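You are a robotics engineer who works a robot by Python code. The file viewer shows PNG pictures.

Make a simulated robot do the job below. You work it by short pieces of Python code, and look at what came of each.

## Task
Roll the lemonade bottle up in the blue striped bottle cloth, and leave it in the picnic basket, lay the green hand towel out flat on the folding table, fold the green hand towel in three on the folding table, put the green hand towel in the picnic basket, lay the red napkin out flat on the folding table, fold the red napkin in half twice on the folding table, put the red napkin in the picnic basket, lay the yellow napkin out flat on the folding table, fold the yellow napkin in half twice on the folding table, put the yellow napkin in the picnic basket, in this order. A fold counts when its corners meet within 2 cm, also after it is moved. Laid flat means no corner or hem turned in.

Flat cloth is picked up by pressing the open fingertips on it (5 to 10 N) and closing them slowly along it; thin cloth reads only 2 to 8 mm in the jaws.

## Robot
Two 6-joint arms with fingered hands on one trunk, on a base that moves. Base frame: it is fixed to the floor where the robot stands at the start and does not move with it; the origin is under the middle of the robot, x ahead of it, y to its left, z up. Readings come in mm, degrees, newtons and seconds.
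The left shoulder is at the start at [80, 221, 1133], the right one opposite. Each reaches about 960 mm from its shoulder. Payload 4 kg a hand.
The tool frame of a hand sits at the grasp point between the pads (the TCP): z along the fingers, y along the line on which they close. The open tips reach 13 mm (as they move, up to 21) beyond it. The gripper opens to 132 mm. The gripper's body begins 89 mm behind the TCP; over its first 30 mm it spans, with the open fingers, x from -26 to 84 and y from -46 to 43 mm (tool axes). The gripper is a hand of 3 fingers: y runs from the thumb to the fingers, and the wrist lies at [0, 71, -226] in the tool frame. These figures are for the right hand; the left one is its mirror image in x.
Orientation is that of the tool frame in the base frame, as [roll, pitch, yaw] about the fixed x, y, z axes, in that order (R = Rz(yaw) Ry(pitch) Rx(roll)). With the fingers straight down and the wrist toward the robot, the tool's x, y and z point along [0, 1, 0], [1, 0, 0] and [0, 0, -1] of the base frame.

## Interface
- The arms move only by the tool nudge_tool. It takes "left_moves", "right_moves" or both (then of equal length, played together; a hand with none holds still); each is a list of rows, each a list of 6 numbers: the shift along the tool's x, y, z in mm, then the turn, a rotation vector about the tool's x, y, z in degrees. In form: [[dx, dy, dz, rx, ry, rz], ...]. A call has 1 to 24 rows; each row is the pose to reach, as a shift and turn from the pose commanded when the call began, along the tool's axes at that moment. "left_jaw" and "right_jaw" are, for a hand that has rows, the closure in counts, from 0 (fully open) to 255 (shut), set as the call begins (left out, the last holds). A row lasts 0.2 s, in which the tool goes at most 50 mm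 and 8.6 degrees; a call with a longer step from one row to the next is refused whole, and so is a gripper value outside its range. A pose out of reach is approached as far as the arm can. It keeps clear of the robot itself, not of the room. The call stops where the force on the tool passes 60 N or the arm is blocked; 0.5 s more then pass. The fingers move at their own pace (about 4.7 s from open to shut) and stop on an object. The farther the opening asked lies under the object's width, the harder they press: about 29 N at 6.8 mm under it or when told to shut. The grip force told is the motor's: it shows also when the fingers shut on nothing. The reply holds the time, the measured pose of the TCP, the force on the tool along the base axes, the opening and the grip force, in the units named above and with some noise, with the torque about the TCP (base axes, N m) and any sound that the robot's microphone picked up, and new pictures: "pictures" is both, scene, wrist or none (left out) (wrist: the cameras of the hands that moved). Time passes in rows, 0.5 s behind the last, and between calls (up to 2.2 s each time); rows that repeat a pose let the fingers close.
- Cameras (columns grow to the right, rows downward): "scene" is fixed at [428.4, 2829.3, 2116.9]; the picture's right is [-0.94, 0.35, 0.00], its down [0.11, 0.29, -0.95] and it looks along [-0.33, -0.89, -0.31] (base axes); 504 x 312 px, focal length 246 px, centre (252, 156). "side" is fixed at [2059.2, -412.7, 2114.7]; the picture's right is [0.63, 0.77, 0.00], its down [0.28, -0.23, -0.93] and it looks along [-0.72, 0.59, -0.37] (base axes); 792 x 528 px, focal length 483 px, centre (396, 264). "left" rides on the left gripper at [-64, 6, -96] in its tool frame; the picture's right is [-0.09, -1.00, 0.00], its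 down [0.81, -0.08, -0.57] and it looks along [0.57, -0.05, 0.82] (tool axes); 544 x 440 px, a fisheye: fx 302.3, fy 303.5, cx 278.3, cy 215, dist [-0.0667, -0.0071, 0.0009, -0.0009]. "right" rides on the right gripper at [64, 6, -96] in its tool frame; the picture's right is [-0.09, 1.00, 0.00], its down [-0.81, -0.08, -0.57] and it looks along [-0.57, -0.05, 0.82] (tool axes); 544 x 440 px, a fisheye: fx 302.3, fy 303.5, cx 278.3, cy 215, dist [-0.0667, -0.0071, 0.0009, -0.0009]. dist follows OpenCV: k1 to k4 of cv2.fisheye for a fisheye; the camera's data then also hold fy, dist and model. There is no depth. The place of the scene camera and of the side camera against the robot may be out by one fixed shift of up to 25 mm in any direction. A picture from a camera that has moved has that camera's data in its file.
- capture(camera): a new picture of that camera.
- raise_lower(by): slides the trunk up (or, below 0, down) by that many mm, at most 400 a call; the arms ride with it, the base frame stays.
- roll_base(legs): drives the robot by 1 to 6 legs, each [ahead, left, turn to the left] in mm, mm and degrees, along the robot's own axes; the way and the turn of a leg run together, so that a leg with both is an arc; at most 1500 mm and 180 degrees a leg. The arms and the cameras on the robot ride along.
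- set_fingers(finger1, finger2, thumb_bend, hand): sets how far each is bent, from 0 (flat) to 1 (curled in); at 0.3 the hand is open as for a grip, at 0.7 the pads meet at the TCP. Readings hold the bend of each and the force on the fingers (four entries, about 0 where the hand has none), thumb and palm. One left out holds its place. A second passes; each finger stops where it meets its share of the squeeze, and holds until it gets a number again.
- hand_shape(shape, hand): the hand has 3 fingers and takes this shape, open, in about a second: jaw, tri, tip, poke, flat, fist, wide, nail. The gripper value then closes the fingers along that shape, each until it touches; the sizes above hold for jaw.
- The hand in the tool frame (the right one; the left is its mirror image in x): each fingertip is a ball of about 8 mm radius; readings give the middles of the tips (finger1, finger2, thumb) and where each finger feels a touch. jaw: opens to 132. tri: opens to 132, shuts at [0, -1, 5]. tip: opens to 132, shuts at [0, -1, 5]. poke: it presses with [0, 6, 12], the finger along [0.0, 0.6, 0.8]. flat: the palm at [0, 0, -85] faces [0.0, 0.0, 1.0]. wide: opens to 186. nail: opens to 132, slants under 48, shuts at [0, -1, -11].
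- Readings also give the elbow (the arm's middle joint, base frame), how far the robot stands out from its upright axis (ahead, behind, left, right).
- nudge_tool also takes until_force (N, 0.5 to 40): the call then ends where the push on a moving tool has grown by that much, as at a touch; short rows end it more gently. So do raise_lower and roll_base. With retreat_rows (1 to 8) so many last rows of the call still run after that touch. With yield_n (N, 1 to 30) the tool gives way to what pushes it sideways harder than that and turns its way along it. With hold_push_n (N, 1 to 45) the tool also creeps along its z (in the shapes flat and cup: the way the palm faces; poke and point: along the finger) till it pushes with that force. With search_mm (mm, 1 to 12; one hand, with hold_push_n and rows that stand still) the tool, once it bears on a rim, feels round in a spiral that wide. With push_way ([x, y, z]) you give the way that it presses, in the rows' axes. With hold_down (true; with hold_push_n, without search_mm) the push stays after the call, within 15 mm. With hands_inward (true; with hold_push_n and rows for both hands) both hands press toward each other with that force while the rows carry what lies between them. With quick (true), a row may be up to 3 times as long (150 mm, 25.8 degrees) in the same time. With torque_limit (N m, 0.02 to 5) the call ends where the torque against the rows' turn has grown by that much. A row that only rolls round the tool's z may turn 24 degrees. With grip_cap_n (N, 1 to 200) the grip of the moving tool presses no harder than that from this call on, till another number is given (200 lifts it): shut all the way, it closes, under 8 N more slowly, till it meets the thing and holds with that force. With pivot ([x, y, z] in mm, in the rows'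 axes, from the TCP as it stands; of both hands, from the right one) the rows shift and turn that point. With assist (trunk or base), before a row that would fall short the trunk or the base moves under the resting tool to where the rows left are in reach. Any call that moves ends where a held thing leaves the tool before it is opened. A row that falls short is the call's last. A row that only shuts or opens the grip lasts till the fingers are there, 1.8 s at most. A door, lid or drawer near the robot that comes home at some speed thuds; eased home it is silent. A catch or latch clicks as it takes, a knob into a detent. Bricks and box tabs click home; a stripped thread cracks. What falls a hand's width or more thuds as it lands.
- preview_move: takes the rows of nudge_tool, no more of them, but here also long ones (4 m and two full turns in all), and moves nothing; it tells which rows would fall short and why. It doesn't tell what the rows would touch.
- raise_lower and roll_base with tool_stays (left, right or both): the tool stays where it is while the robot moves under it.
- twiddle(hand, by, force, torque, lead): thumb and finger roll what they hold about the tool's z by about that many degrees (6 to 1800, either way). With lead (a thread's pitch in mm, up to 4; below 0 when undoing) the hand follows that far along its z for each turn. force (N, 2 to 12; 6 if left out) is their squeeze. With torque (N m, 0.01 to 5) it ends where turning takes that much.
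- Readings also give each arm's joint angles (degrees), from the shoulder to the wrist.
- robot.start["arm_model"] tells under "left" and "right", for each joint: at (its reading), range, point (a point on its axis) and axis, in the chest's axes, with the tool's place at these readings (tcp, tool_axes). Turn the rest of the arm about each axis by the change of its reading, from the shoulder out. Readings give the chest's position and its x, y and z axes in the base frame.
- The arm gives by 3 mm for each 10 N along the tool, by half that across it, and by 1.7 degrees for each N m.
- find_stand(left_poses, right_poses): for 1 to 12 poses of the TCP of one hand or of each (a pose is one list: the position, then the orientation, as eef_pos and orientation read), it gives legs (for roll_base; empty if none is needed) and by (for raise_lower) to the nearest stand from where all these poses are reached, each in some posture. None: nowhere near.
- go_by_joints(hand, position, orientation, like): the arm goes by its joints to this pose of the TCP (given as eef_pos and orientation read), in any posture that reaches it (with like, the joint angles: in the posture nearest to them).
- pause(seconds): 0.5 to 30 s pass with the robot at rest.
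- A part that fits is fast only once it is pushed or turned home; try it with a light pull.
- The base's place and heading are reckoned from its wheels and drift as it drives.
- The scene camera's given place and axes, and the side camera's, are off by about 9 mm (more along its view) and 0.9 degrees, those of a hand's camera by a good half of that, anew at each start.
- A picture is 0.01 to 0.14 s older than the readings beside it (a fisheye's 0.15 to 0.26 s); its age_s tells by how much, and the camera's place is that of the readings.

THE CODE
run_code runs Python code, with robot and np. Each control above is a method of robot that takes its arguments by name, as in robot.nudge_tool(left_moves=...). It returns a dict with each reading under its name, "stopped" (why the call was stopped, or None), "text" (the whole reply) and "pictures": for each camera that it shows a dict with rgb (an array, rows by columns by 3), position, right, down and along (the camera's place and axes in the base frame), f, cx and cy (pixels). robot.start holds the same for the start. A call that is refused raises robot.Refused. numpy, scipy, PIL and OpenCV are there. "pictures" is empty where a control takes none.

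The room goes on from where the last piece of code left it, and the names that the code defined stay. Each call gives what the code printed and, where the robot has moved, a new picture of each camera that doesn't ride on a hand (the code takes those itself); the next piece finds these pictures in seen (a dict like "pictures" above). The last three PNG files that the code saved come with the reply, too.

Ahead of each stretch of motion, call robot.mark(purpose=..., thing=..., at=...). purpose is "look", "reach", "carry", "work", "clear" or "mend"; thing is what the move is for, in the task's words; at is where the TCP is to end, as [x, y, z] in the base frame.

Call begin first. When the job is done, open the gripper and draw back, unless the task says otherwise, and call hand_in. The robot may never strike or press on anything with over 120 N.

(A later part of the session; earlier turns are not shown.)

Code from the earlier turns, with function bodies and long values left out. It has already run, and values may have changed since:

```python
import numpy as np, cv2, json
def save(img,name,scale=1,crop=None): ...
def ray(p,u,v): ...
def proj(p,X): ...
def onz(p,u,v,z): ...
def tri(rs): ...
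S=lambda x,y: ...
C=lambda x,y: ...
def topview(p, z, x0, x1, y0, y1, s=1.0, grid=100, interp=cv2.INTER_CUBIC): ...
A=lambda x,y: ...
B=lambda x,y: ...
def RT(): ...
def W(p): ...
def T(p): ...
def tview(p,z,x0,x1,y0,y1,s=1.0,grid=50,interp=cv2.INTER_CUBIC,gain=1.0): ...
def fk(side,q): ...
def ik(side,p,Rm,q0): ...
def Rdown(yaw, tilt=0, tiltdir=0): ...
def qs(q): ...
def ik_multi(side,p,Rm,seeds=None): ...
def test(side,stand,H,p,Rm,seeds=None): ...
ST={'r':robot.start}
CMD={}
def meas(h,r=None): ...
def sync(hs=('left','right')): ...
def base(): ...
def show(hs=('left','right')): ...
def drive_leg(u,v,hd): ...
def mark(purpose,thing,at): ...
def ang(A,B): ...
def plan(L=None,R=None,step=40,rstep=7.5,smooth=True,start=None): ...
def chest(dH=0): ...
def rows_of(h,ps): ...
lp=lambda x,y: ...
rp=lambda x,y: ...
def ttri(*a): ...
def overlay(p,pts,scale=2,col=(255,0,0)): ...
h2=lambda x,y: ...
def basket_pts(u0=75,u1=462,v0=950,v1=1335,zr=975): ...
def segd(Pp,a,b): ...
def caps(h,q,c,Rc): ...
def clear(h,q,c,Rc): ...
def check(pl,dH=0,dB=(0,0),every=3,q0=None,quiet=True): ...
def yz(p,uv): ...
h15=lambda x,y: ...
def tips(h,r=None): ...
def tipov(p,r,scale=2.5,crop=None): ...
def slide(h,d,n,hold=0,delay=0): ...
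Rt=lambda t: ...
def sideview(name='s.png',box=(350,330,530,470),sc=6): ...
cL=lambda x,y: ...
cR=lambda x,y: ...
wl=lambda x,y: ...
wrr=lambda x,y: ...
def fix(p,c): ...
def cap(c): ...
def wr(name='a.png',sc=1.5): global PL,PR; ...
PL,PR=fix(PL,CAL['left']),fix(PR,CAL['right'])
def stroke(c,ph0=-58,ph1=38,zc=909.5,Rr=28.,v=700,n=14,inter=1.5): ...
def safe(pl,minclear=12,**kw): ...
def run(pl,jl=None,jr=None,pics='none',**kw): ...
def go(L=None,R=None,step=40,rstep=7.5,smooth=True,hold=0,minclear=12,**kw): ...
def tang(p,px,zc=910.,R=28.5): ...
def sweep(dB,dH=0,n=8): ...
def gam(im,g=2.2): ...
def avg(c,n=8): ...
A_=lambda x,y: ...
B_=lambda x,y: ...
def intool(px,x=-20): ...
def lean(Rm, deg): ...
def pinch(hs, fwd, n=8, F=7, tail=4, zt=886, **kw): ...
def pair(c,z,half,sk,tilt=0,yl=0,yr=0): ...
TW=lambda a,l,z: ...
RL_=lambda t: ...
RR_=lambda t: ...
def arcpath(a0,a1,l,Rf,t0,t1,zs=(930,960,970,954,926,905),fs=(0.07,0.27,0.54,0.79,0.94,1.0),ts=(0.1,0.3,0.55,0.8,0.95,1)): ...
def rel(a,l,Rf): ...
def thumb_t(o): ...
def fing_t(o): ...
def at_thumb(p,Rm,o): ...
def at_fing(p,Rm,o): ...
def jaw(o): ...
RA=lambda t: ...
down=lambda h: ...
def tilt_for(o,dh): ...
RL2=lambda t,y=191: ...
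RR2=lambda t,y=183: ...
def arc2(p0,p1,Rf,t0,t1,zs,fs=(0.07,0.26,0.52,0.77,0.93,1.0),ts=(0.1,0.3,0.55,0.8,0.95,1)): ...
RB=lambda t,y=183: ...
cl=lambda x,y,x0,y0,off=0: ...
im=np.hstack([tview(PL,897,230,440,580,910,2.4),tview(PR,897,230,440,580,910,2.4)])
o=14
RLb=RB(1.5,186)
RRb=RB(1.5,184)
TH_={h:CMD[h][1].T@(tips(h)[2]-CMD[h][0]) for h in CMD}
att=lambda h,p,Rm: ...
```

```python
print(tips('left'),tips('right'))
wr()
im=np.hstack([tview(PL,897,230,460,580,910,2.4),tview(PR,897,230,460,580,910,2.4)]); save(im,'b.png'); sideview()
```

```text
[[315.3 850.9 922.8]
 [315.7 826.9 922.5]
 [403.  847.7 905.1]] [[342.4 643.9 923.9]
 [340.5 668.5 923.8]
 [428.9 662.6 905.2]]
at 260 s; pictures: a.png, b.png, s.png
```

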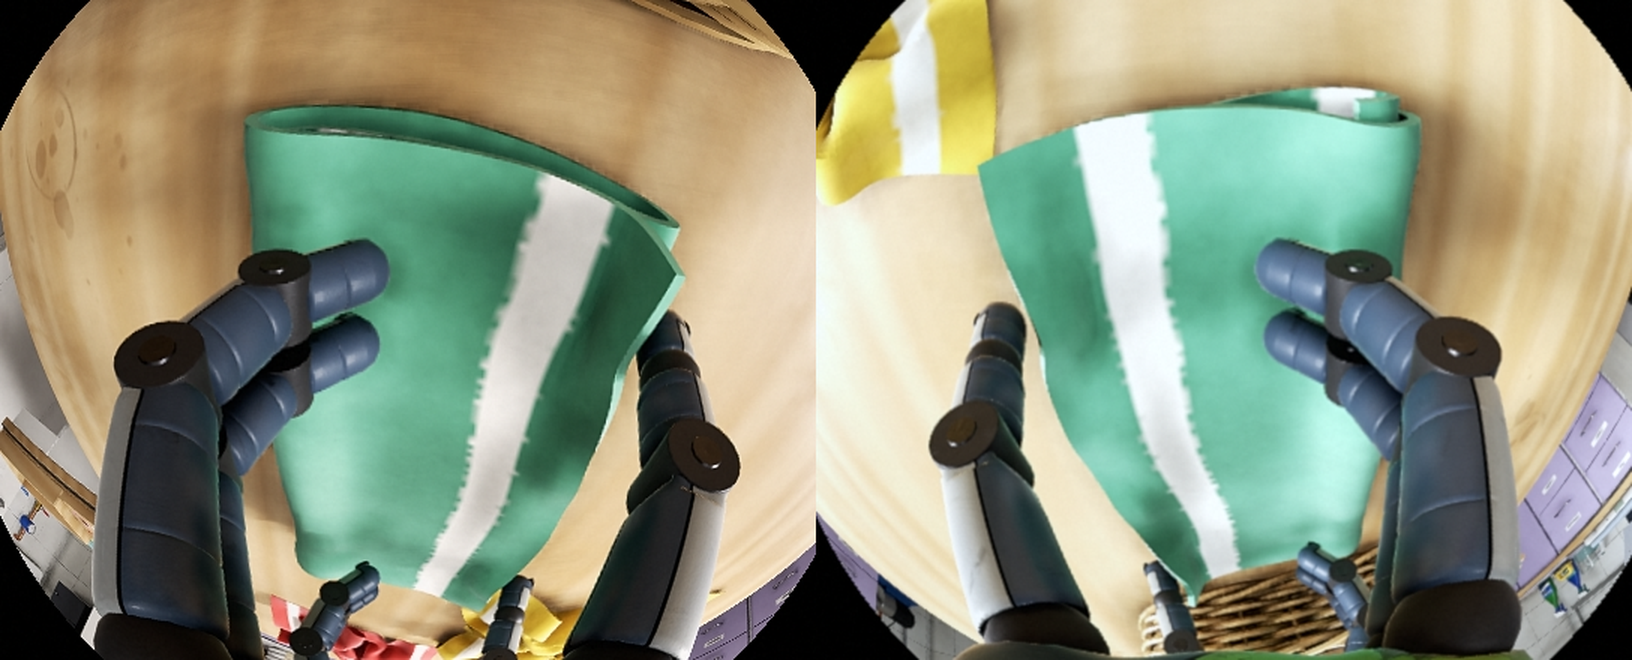

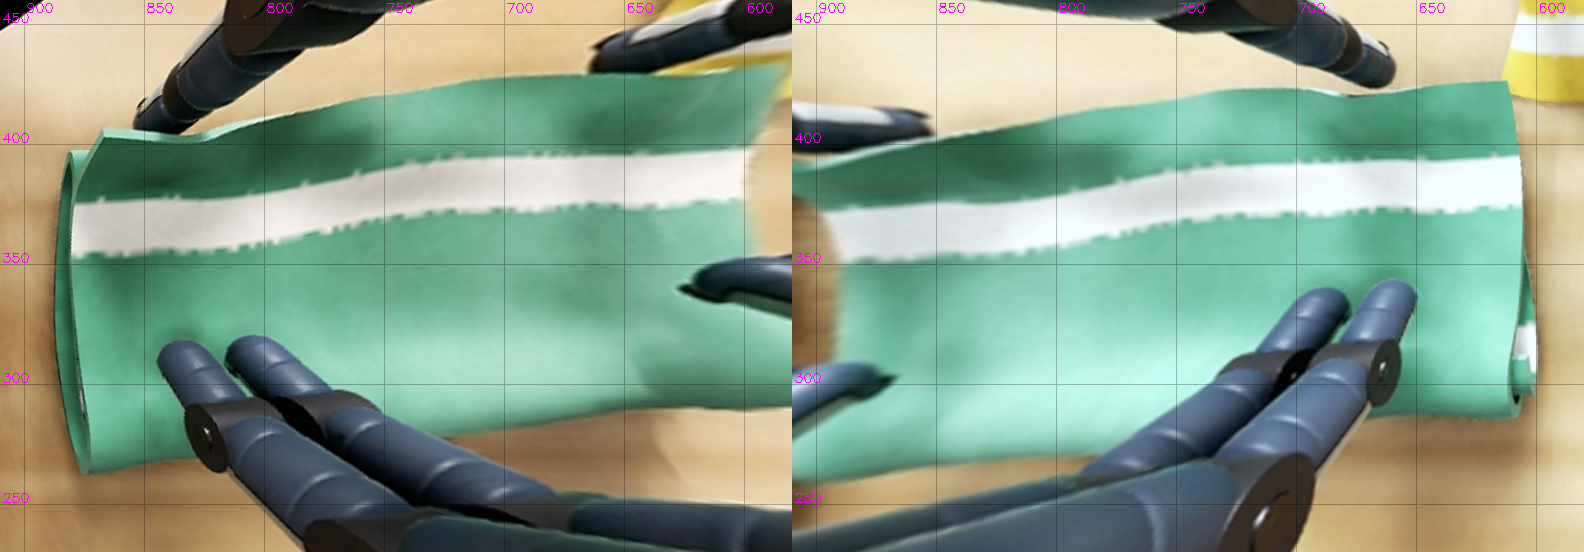

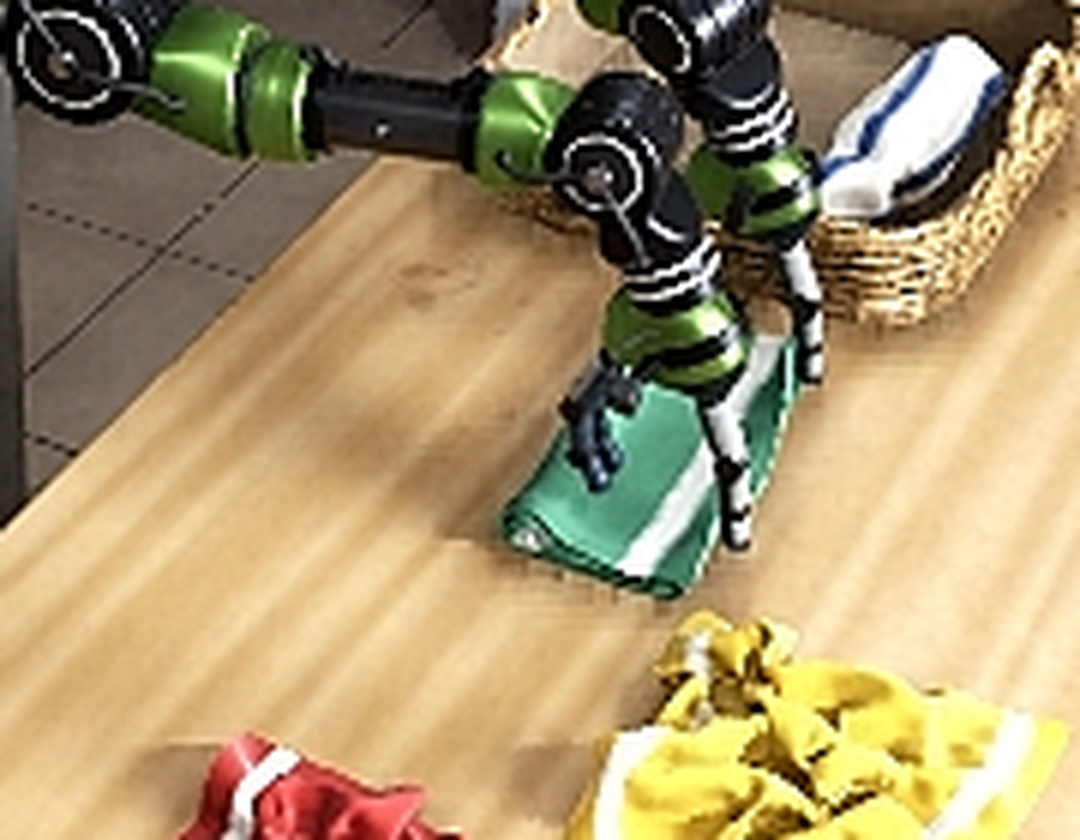

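```python
PS=cap('side')
print('Rcorner',ttri((PR,wrr(979,167)),(PL,wl(490,607))),ttri((PR,wrr(979,167)),(PS,(350+688/6-.4,330+588/6-.4))))
print('Rfar side',[np.round(T(onz(PS,350+672/6-.4,330+594/6-.4,z))) for z in(885,890)])
save(avg('side',16),'s.png',12,(425,405,485,440))
PL1=PL;PR1=PR
sync()
mark('mend','green hand towel',CMD['left'][0]+[14,1,0])
go([att('left',(419,849,905),RB(-13,186))],step=6,minclear=0); show(['left'])
wr()
```

```text
Rcorner (array([428.3, 612.6, 901.3]), array([3.7, 3.7])) (array([419.4, 608.1, 902.3]), array([5.4, 5.4]))
Rfar side [array([403., 612., 885.]), array([405., 606., 890.])]
left rows 3 worst 0.0@1 maxjump 2 end [-18, 22, 70, -11, -68, -154] clear 42 cam/basket
  arm-arm 63 fore/fore
left p [347.9 841.8 924.3] z [-0.23, -0.03, -0.97] yaw -174 F [-1.  -0.2  0. ] open 75.6 grip 0.0 ff [0.0, 0.0, 0.0, 0.0, 0.0, 0.1] q [-18, 21, 71, -11, -68, -154]
  >> ["left joints allow a turn about the tool's z of: [10.0, -90.0]", 'stops so far: 1']
at 261 s; pictures: scene, side, s.png, a.png
```

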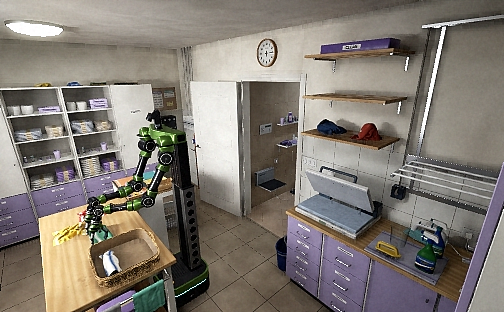

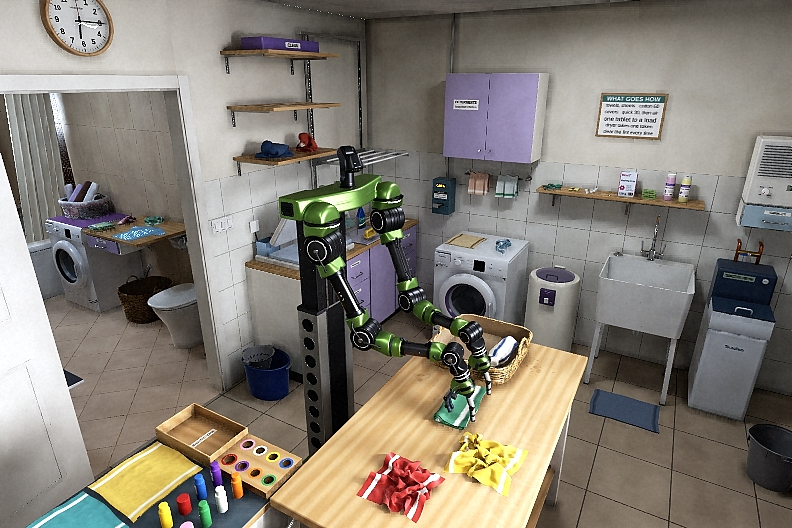

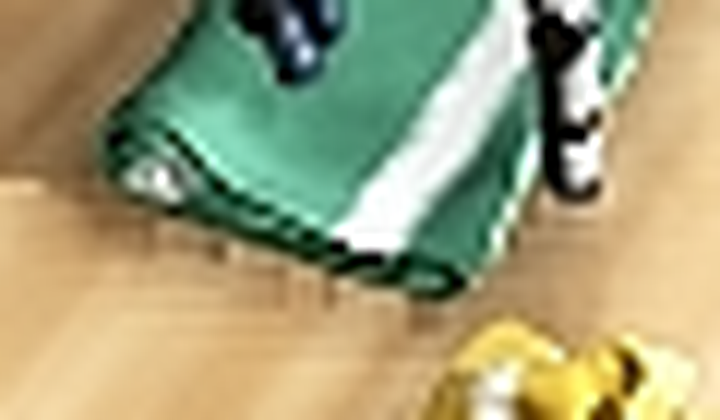

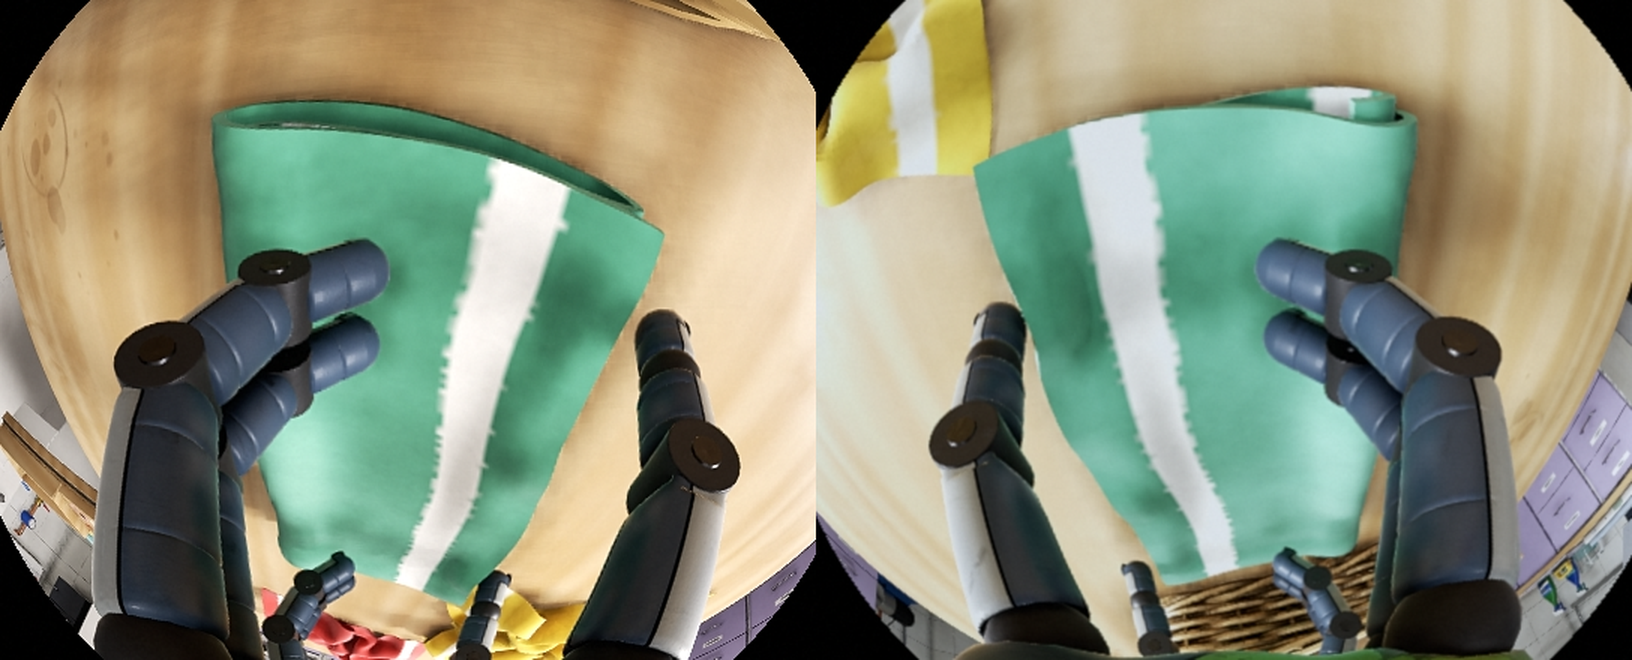

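```python
sync(); print(tips('left')[2],tips('right')[2])
mark('mend','green hand towel',CMD['left'][0]+[-17,-2,-3])
dl=np.array([-17,-1.8,0]); dr=np.array([-14,-1.2,0]); dz=np.array([0,0,-2.5])
pL,RLb=CMD['left']; pR,RRb=CMD['right']
go([(pL+dz+dl*0.2,RLb),(pL+dz+dl,RLb)],[(pR+dz+dr*0.05,RRb),(pR+dz+dr,RRb)],step=4,minclear=0); show(); print(tips('left')[2],tips('right')[2])
wr()
im=np.hstack([tview(PL,897,230,460,580,910,2.4),tview(PR,897,230,460,580,910,2.4)]); save(im,'b.png')
```

```text
[419.7 848.6 904.4] [429.7 662.8 904.4]
left rows 5 worst 0.0@4 maxjump 1 end [-19, 19, 74, -11, -69, -154] clear 39 cam/basket
right rows 5 worst 0.5@0 maxjump 1 end [-11, 18, 76, -4, -67, -172] clear 105 hand/table
  arm-arm 65 fore/fore
left p [330.9 840.1 921.6] z [-0.22, -0.02, -0.97] yaw -174 F [-0.5 -0.5 -0.2] open 75.6 grip 0.1 ff [0.0, 0.0, 0.0, 0.0, 0.1, 0.0] q [-19, 19, 74, -12, -69, -154]
right p [343.7 655.9 923.2] z [-0.22, -0.02, -0.98] yaw -176 F [-0.   0.5  0.2] open 75.2 grip 0.1 ff [0.1, 0.0, 0.0, 0.0, 0.1, 0.0] q [-11, 17, 77, -4, -67, -172]
  >> ["left joints allow a turn about the tool's z of: [10.0, -100.0]", "right joints allow a turn about the tool's z of: [120.0, 0.0]", 'stops so far: 1']
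[402.7 847.  901.8] [415.  661.1 902.6]
at 262 s; pictures: scene, side, a.png, b.png
```

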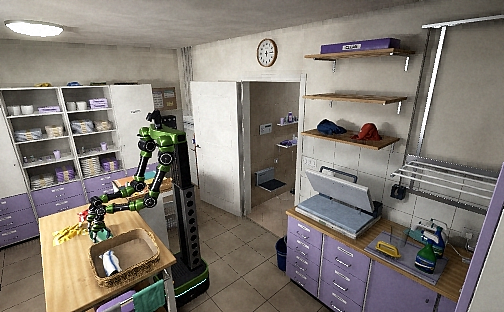

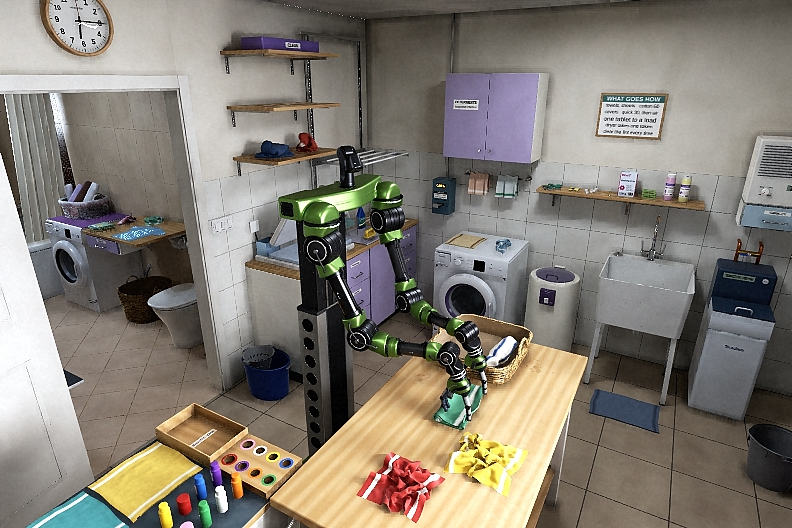

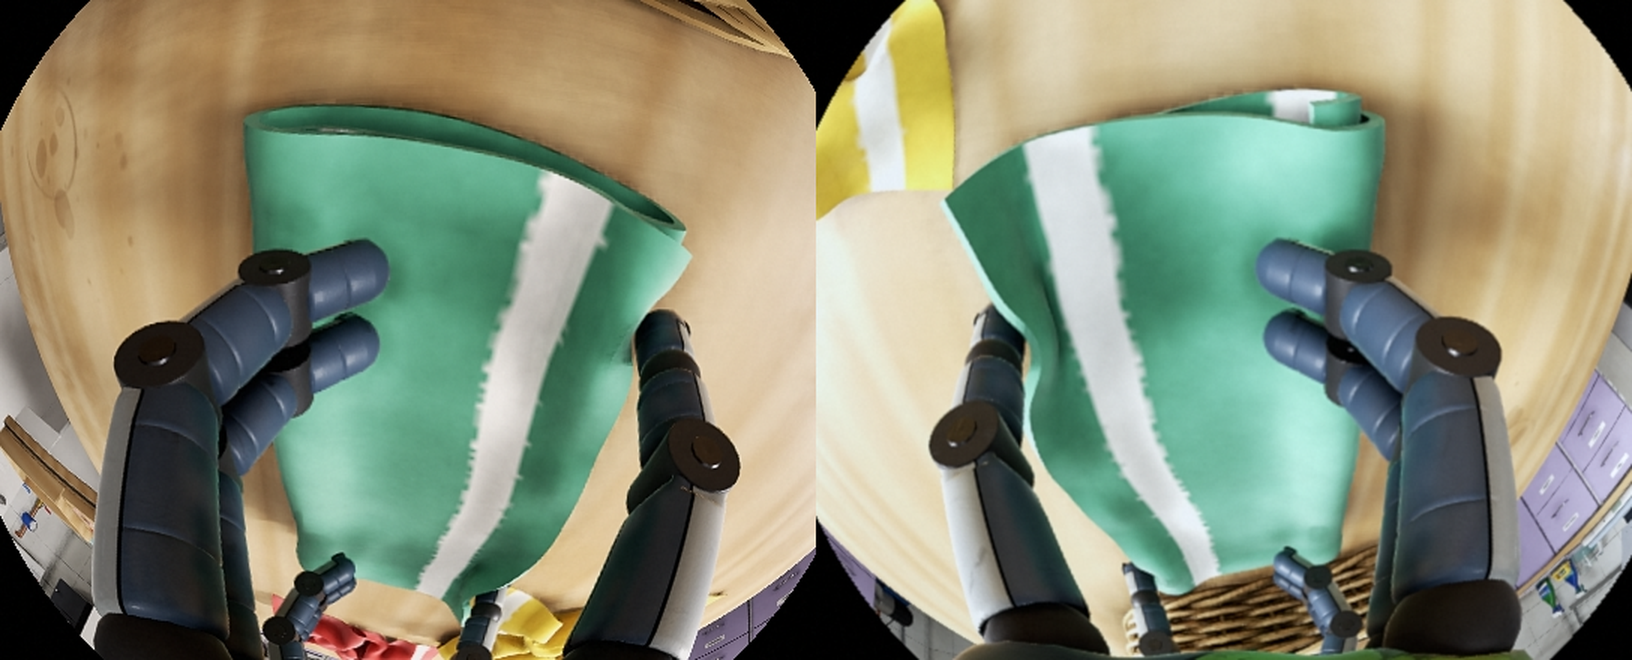

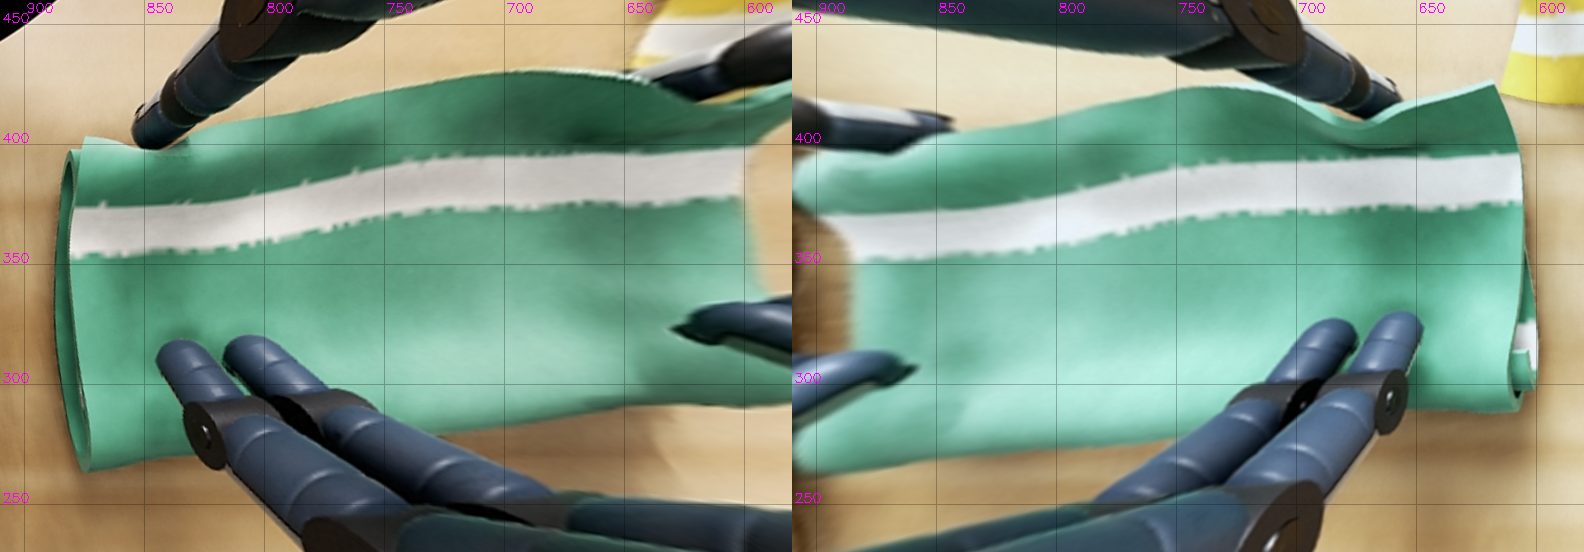

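```python
sync()
FI_={h:CMD[h][1].T@(tips(h)[:2].mean(0)-CMD[h][0]) for h in CMD}
atf=lambda h,p,Rm:(np.array(p,float)-Rm@FI_[h],Rm)
mark('mend','green hand towel',[295,838,915])
RLb=RB(11,186); RRb=RB(11,184)
go([att('left',(411,848,910),RB(-10,186)),att('left',(405,847,930),RB(0,186)),atf('left',(294,836,921),RLb),atf('left',(293,836,909),RLb)],
   [att('right',(428,662,910),RB(-10,184)),att('right',(425,662,930),RB(0,184)),atf('right',(314,655,921),RRb),atf('right',(313,655,909),RRb)],step=[8,12,12,5],rstep=5,minclear=0)
show(); print(tips('left'),tips('right')); wr('b.png')
a=np.array([np.cos(np.radians(5)),np.sin(np.radians(5)),0])
run(safe({'left':slide('left',-a*13,4),'right':slide('right',-a*18,4)},0)); show()
wr()
im=np.hstack([tview(PL,897,230,460,580,910,2.4),tview(PR,897,230,460,580,910,2.4)]); save(im,'c.png')
```

```text
left rows 9 worst 0.0@5 maxjump 5 end [-26, 2, 90, -32, -51, -137] clear 39 cam/basket
right rows 9 worst 0.0@7 maxjump 5 end [-13, 1, 92, -11, -43, -166] clear 100 hand/table
  arm-arm 59 fore/fore
left p [305.8 837.5 917.7] z [0.19, 0.02, -0.98] yaw -174 F [ 0.3 -0.4  0.3] open 75.6 grip 0.0 ff [0.1, 0.1, 0.1, 0.2, 0.0, 0.0] q [-26, 2, 91, -32, -51, -137]
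right p [327.2 656.  917.3] z [0.19, 0.01, -0.98] yaw -176 F [-0.3 -1.3 -0.3] open 75.2 grip 0.1 ff [0.1, 0.0, 0.0, 0.1, 0.1, 0.0] q [-13, 1, 92, -11, -43, -166]
  >> ["left joints allow a turn about the tool's z of: [20.0, -120.0]", "right joints allow a turn about the tool's z of: [140.0, 0.0]", 'stops so far: 1']
[[291.8 848.  910.4]
 [292.5 824.1 909.4]
 [379.4 844.9 929. ]] [[314.  642.7 909.1]
 [312.2 667.3 909. ]
 [400.8 661.3 926.7]]
left rows 4 worst 0.0@3 maxjump 0 end [-27, 1, 92, -32, -52, -137] clear 39 cam/basket
right rows 4 worst 0.0@3 maxjump 1 end [-14, -2, 95, -11, -43, -165] clear 100 hand/table
  arm-arm 59 fore/fore
left p [293.3 836.2 917.5] z [0.19, 0.02, -0.98] yaw -174 F [ 0.5 -0.3  0.5] open 75.6 grip 0.0 ff [0.0, 0.0, 0.0, 0.0, 0.1, 0.0] q [-27, 1, 93, -32, -52, -136]
right p [309.6 654.8 917.4] z [0.19, 0.01, -0.98] yaw -176 F [ 1.1 -1.1 -0.7] open 75.2 grip 0.1 ff [0.1, 0.0, 0.1, 0.1, 0.0, 0.1] q [-14, -2, 95, -12, -44, -165]
  >> ["left joints allow a turn about the tool's z of: [20.0, -110.0]", "right joints allow a turn about the tool's z of: [130.0, 0.0]", 'stops so far: 1']
at 266 s; pictures: scene, side, b.png, a.png, c.png
```

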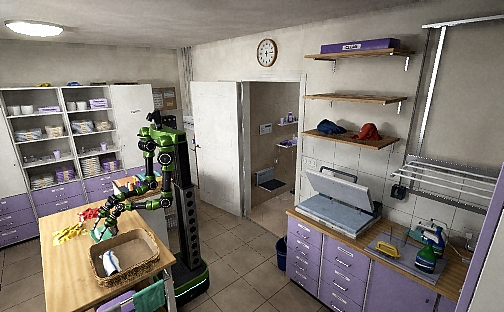

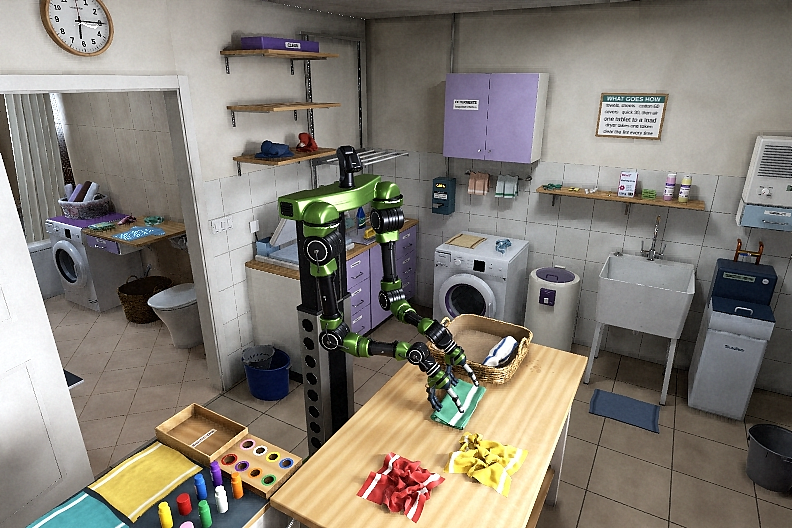

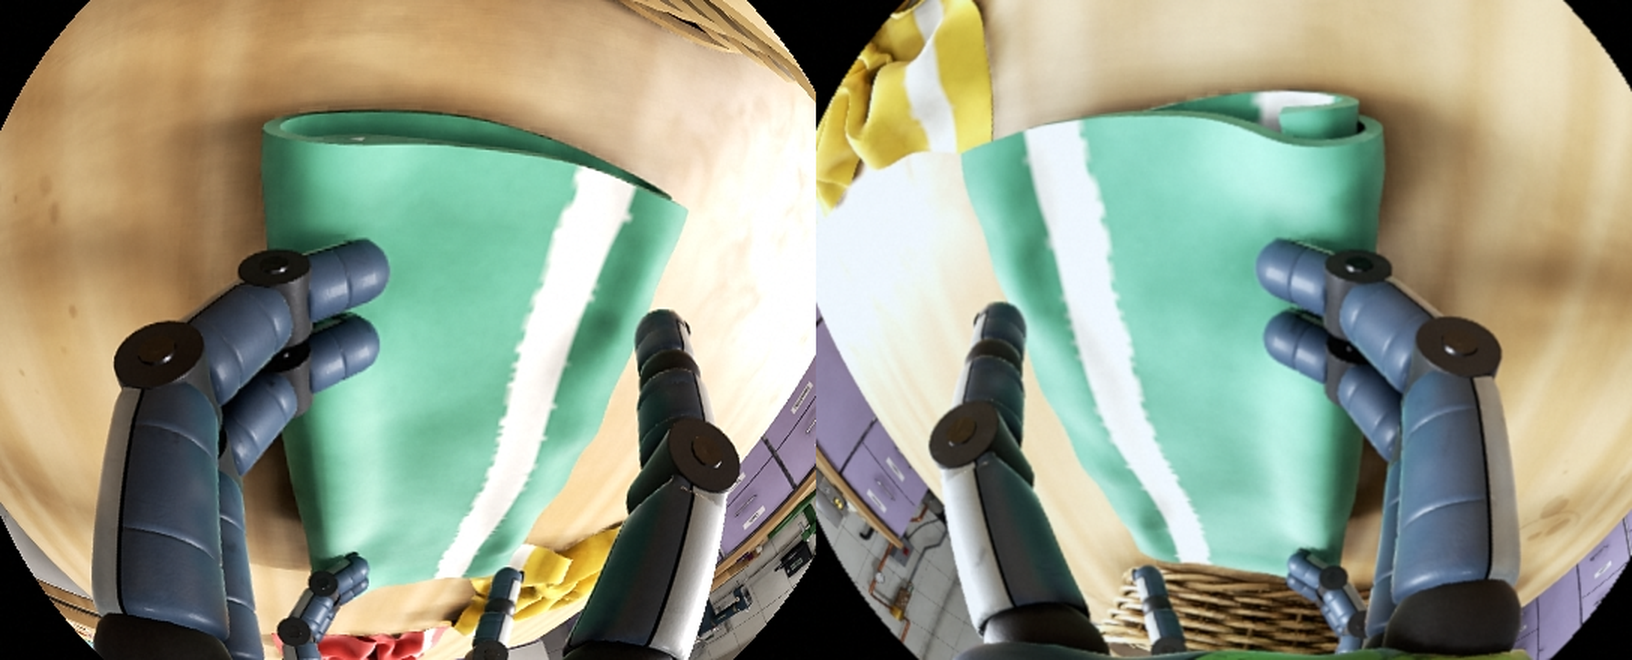

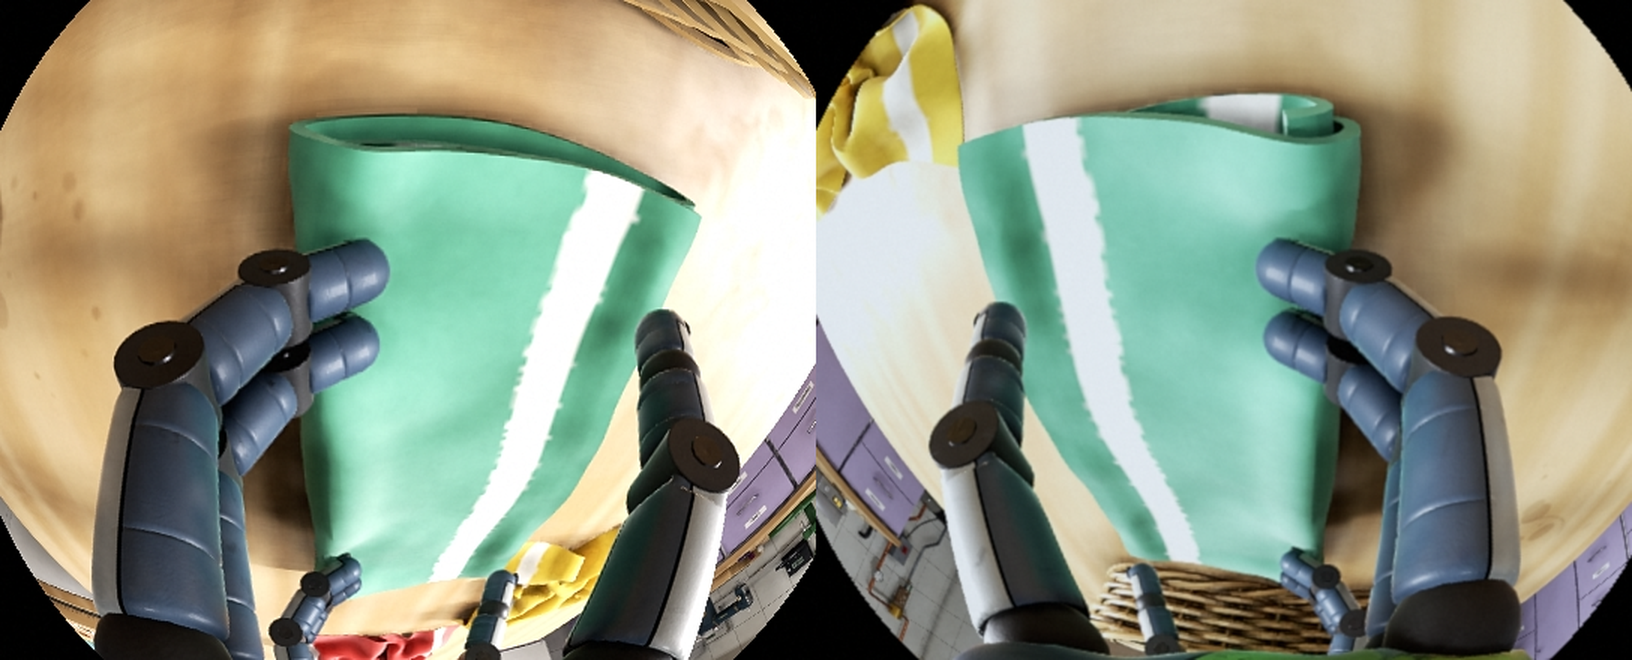

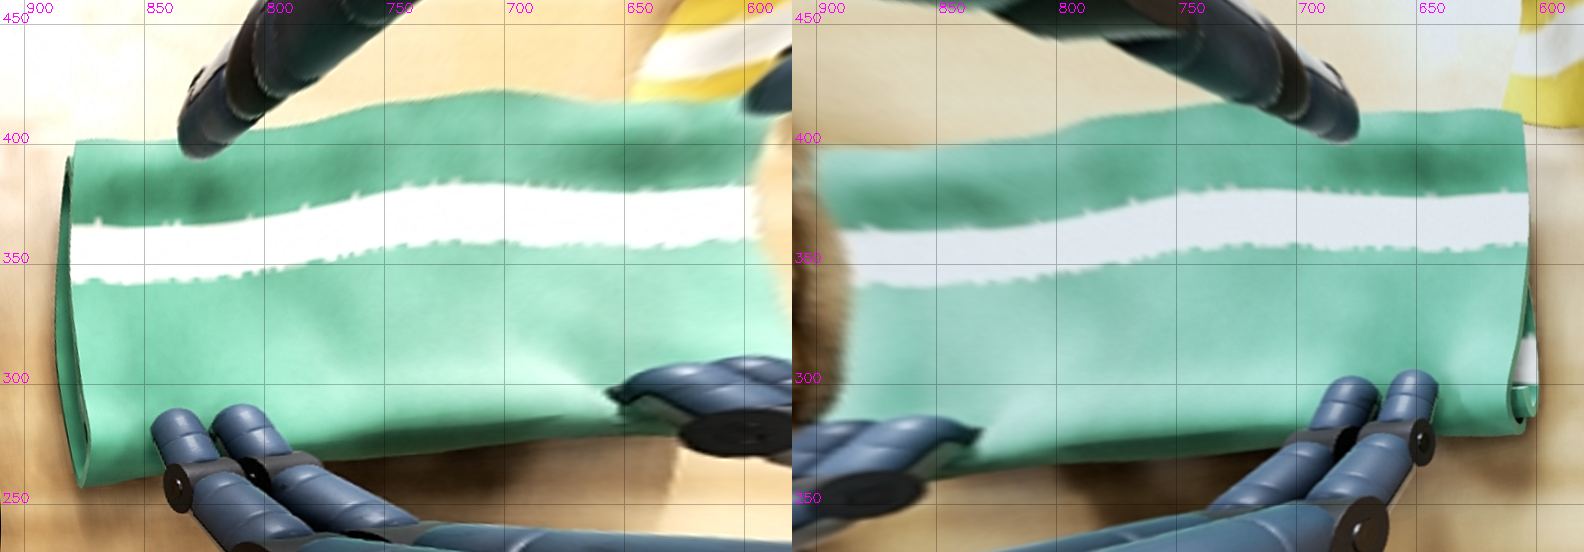

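```python
mark('mend','green hand towel',CMD['right'][0]-a*6)
run(safe({'left':slide('left',-a*1.5,2),'right':slide('right',-a*6.5,2)},0))
mark('clear','green hand towel',CMD['right'][0]+[15,-10,45])
pL,RLb=CMD['left']; pR,RRb=CMD['right']
go([(pL+[0,0,18],RLb),((318,838,965),RB(4,192))],[(pR+[0,0,18],RRb),((335,636,965),RB(4,176))],step=[9,14],jl=jaw(70),jr=jaw(70),minclear=0); show()
wr()
im=np.hstack([tview(PL,897,230,460,580,910,2.4),tview(PR,897,230,460,580,910,2.4)]); save(im,'c.png'); save(avg('side',16),'s.png',12,(425,400,490,440))
```

```text
left rows 2 worst 0.0@0 maxjump 1 end [-27, 1, 92, -32, -52, -136] clear 40 cam/basket
right rows 2 worst 0.0@0 maxjump 1 end [-14, -3, 96, -12, -43, -165] clear 100 hand/table
  arm-arm 59 fore/fore
left rows 6 worst 0.0@1 maxjump 3 end [-24, 9, 93, -27, -66, -141] clear 46 cam/basket
right rows 6 worst 0.0@2 maxjump 4 end [-11, 6, 96, -13, -60, -162] clear 108 hand/table
  arm-arm 54 fore/fore
left p [317.6 838.1 965.9] z [0.07, 0.01, -1.0] yaw -168 F [ 0.5 -0.3 -0.1] open 69.4 grip 0.0 ff [0.1, 0.0, 0.0, 0.0, 0.0, 0.0] q [-25, 8, 94, -27, -66, -141]
right p [335.2 636.  965.2] z [0.07, -0.0, -1.0] yaw 176 F [-0.3 -1.  -0.9] open 69.1 grip 0.0 ff [0.0, 0.0, 0.0, 0.0, 0.0, 0.1] q [-11, 6, 97, -12, -60, -162]
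  >> ["left joints allow a turn about the tool's z of: [20.0, -90.0]", "right joints allow a turn about the tool's z of: [100.0, 0.0]", 'stops so far: 1']
at 269 s; pictures: scene, side, a.png, c.png, s.png
```

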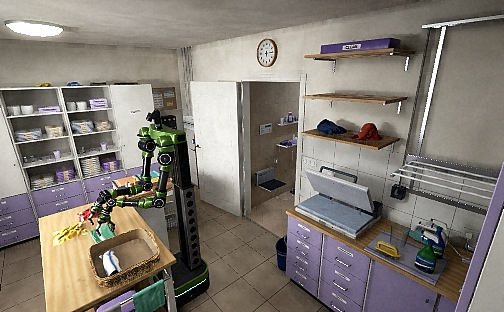

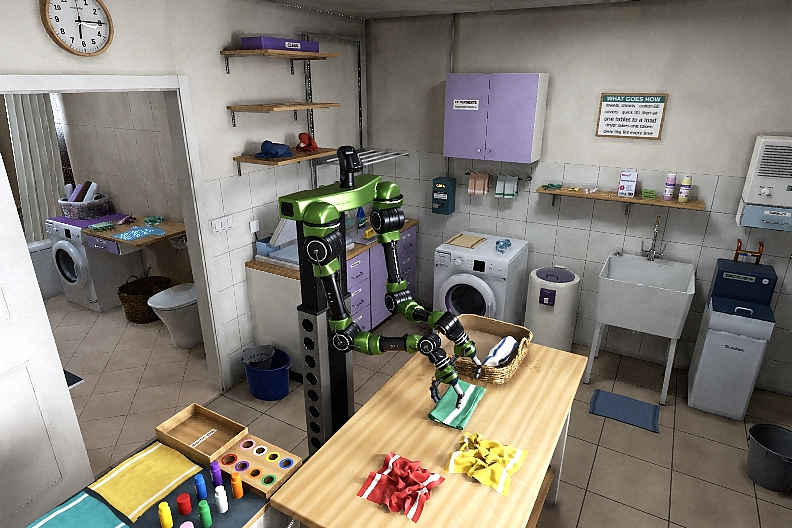

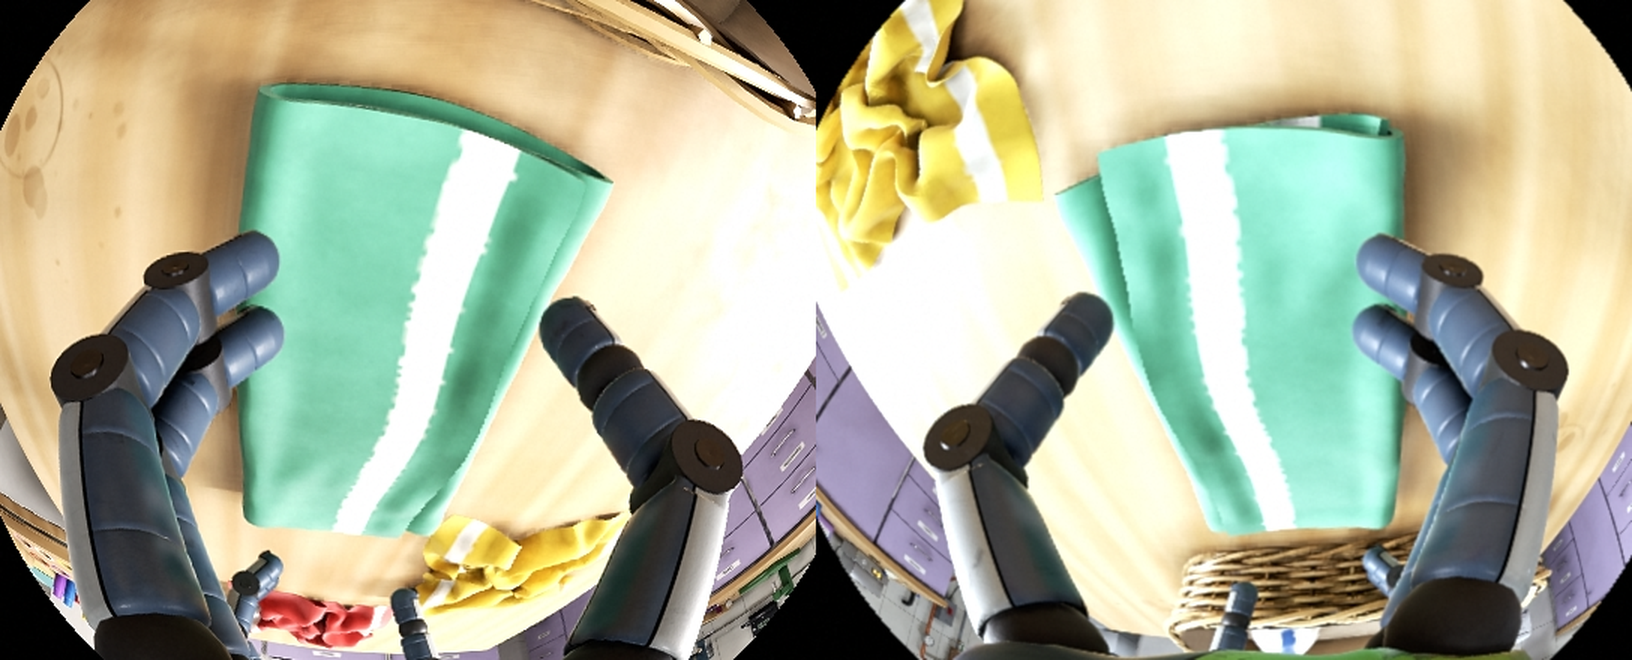

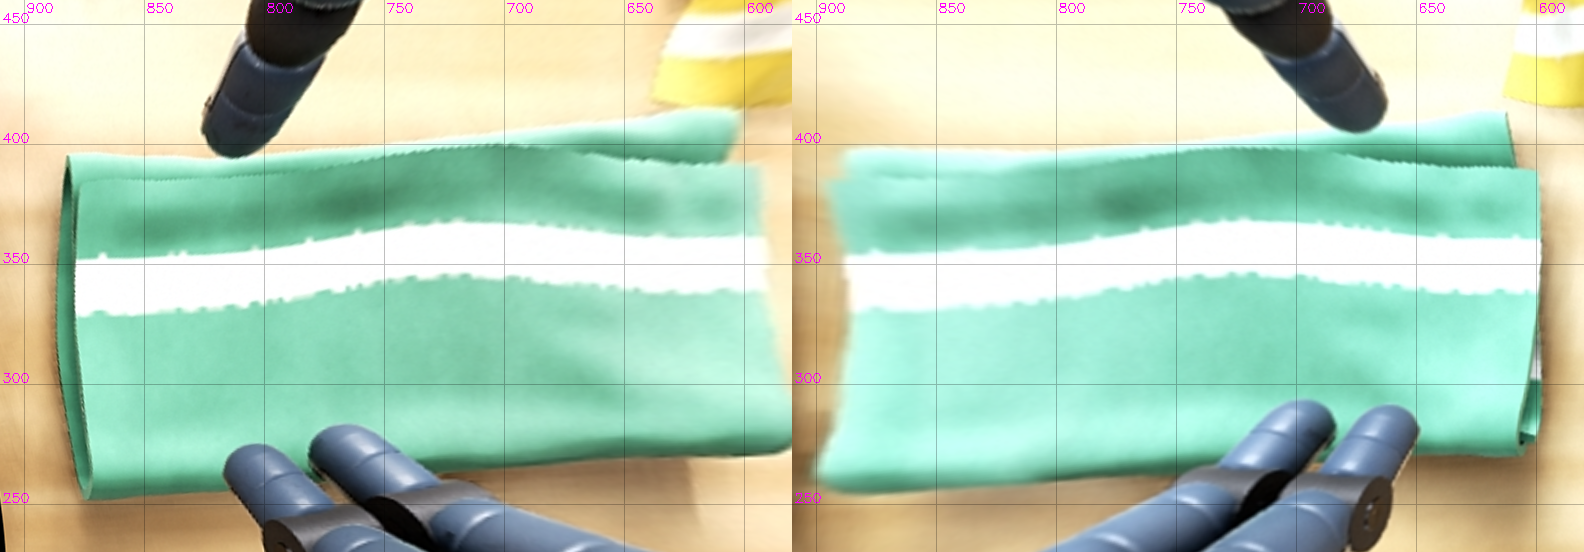

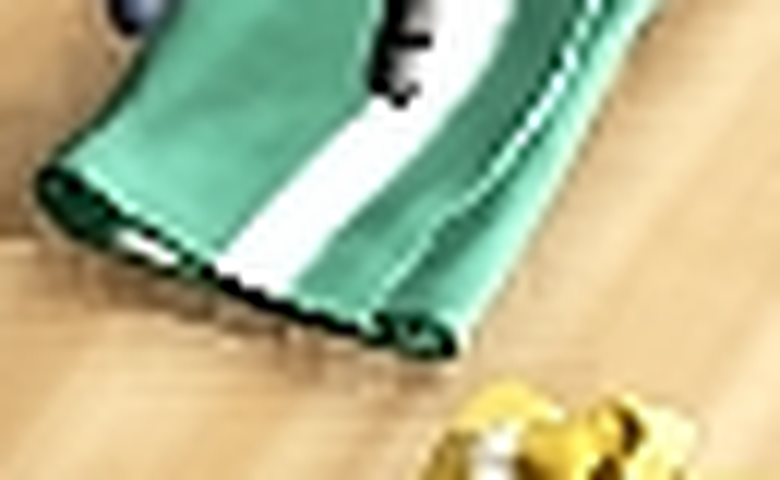

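```python
RRb=RB(11,182)
mark('mend','green hand towel',[343,645,921])
go(R=[at_fing((286,642,925),RRb,69),at_fing((286,642,907),RRb,69)],step=[14,6],minclear=0); show(['right']); print(tips('right'))
wr('b.png')
run(safe({'right':slide('right',a*13,4)},0)); show(['right'])
wr()
im=np.hstack([tview(PL,897,230,460,580,910,2.4),tview(PR,897,230,460,580,910,2.4)]); save(im,'c.png')
```

```text
right rows 6 worst 0.0@0 maxjump 6 end [-12, 0, 93, -12, -44, -165] clear 103 hand/table
  arm-arm 59 fore/fore
right p [326.3 643.4 920. ] z [0.19, 0.01, -0.98] yaw -178 F [-0.2 -1.3 -0.6] open 69.2 grip 0.1 ff [0.0, 0.0, 0.1, 0.0, 0.0, 0.1] q [-12, 0, 94, -12, -44, -165]
  >> ["right joints allow a turn about the tool's z of: [130.0, 0.0]", 'stops so far: 1']
[[286.4 630.  907.2]
 [284.9 653.9 906.8]
 [370.8 644.8 923.9]]
right rows 4 worst 0.0@1 maxjump 1 end [-12, 2, 91, -12, -43, -165] clear 103 hand/table
  arm-arm 68 fore/fore
right p [339.2 644.9 920.2] z [0.19, 0.01, -0.98] yaw -178 F [-0.3 -1.2 -0.8] open 69.2 grip 0.0 ff [0.1, 0.0, 0.0, 0.0, 0.1, 0.1] q [-12, 2, 91, -12, -44, -165]
  >> ["right joints allow a turn about the tool's z of: [140.0, 0.0]", 'stops so far: 1']
at 272 s; pictures: scene, side, b.png, a.png, c.png
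```

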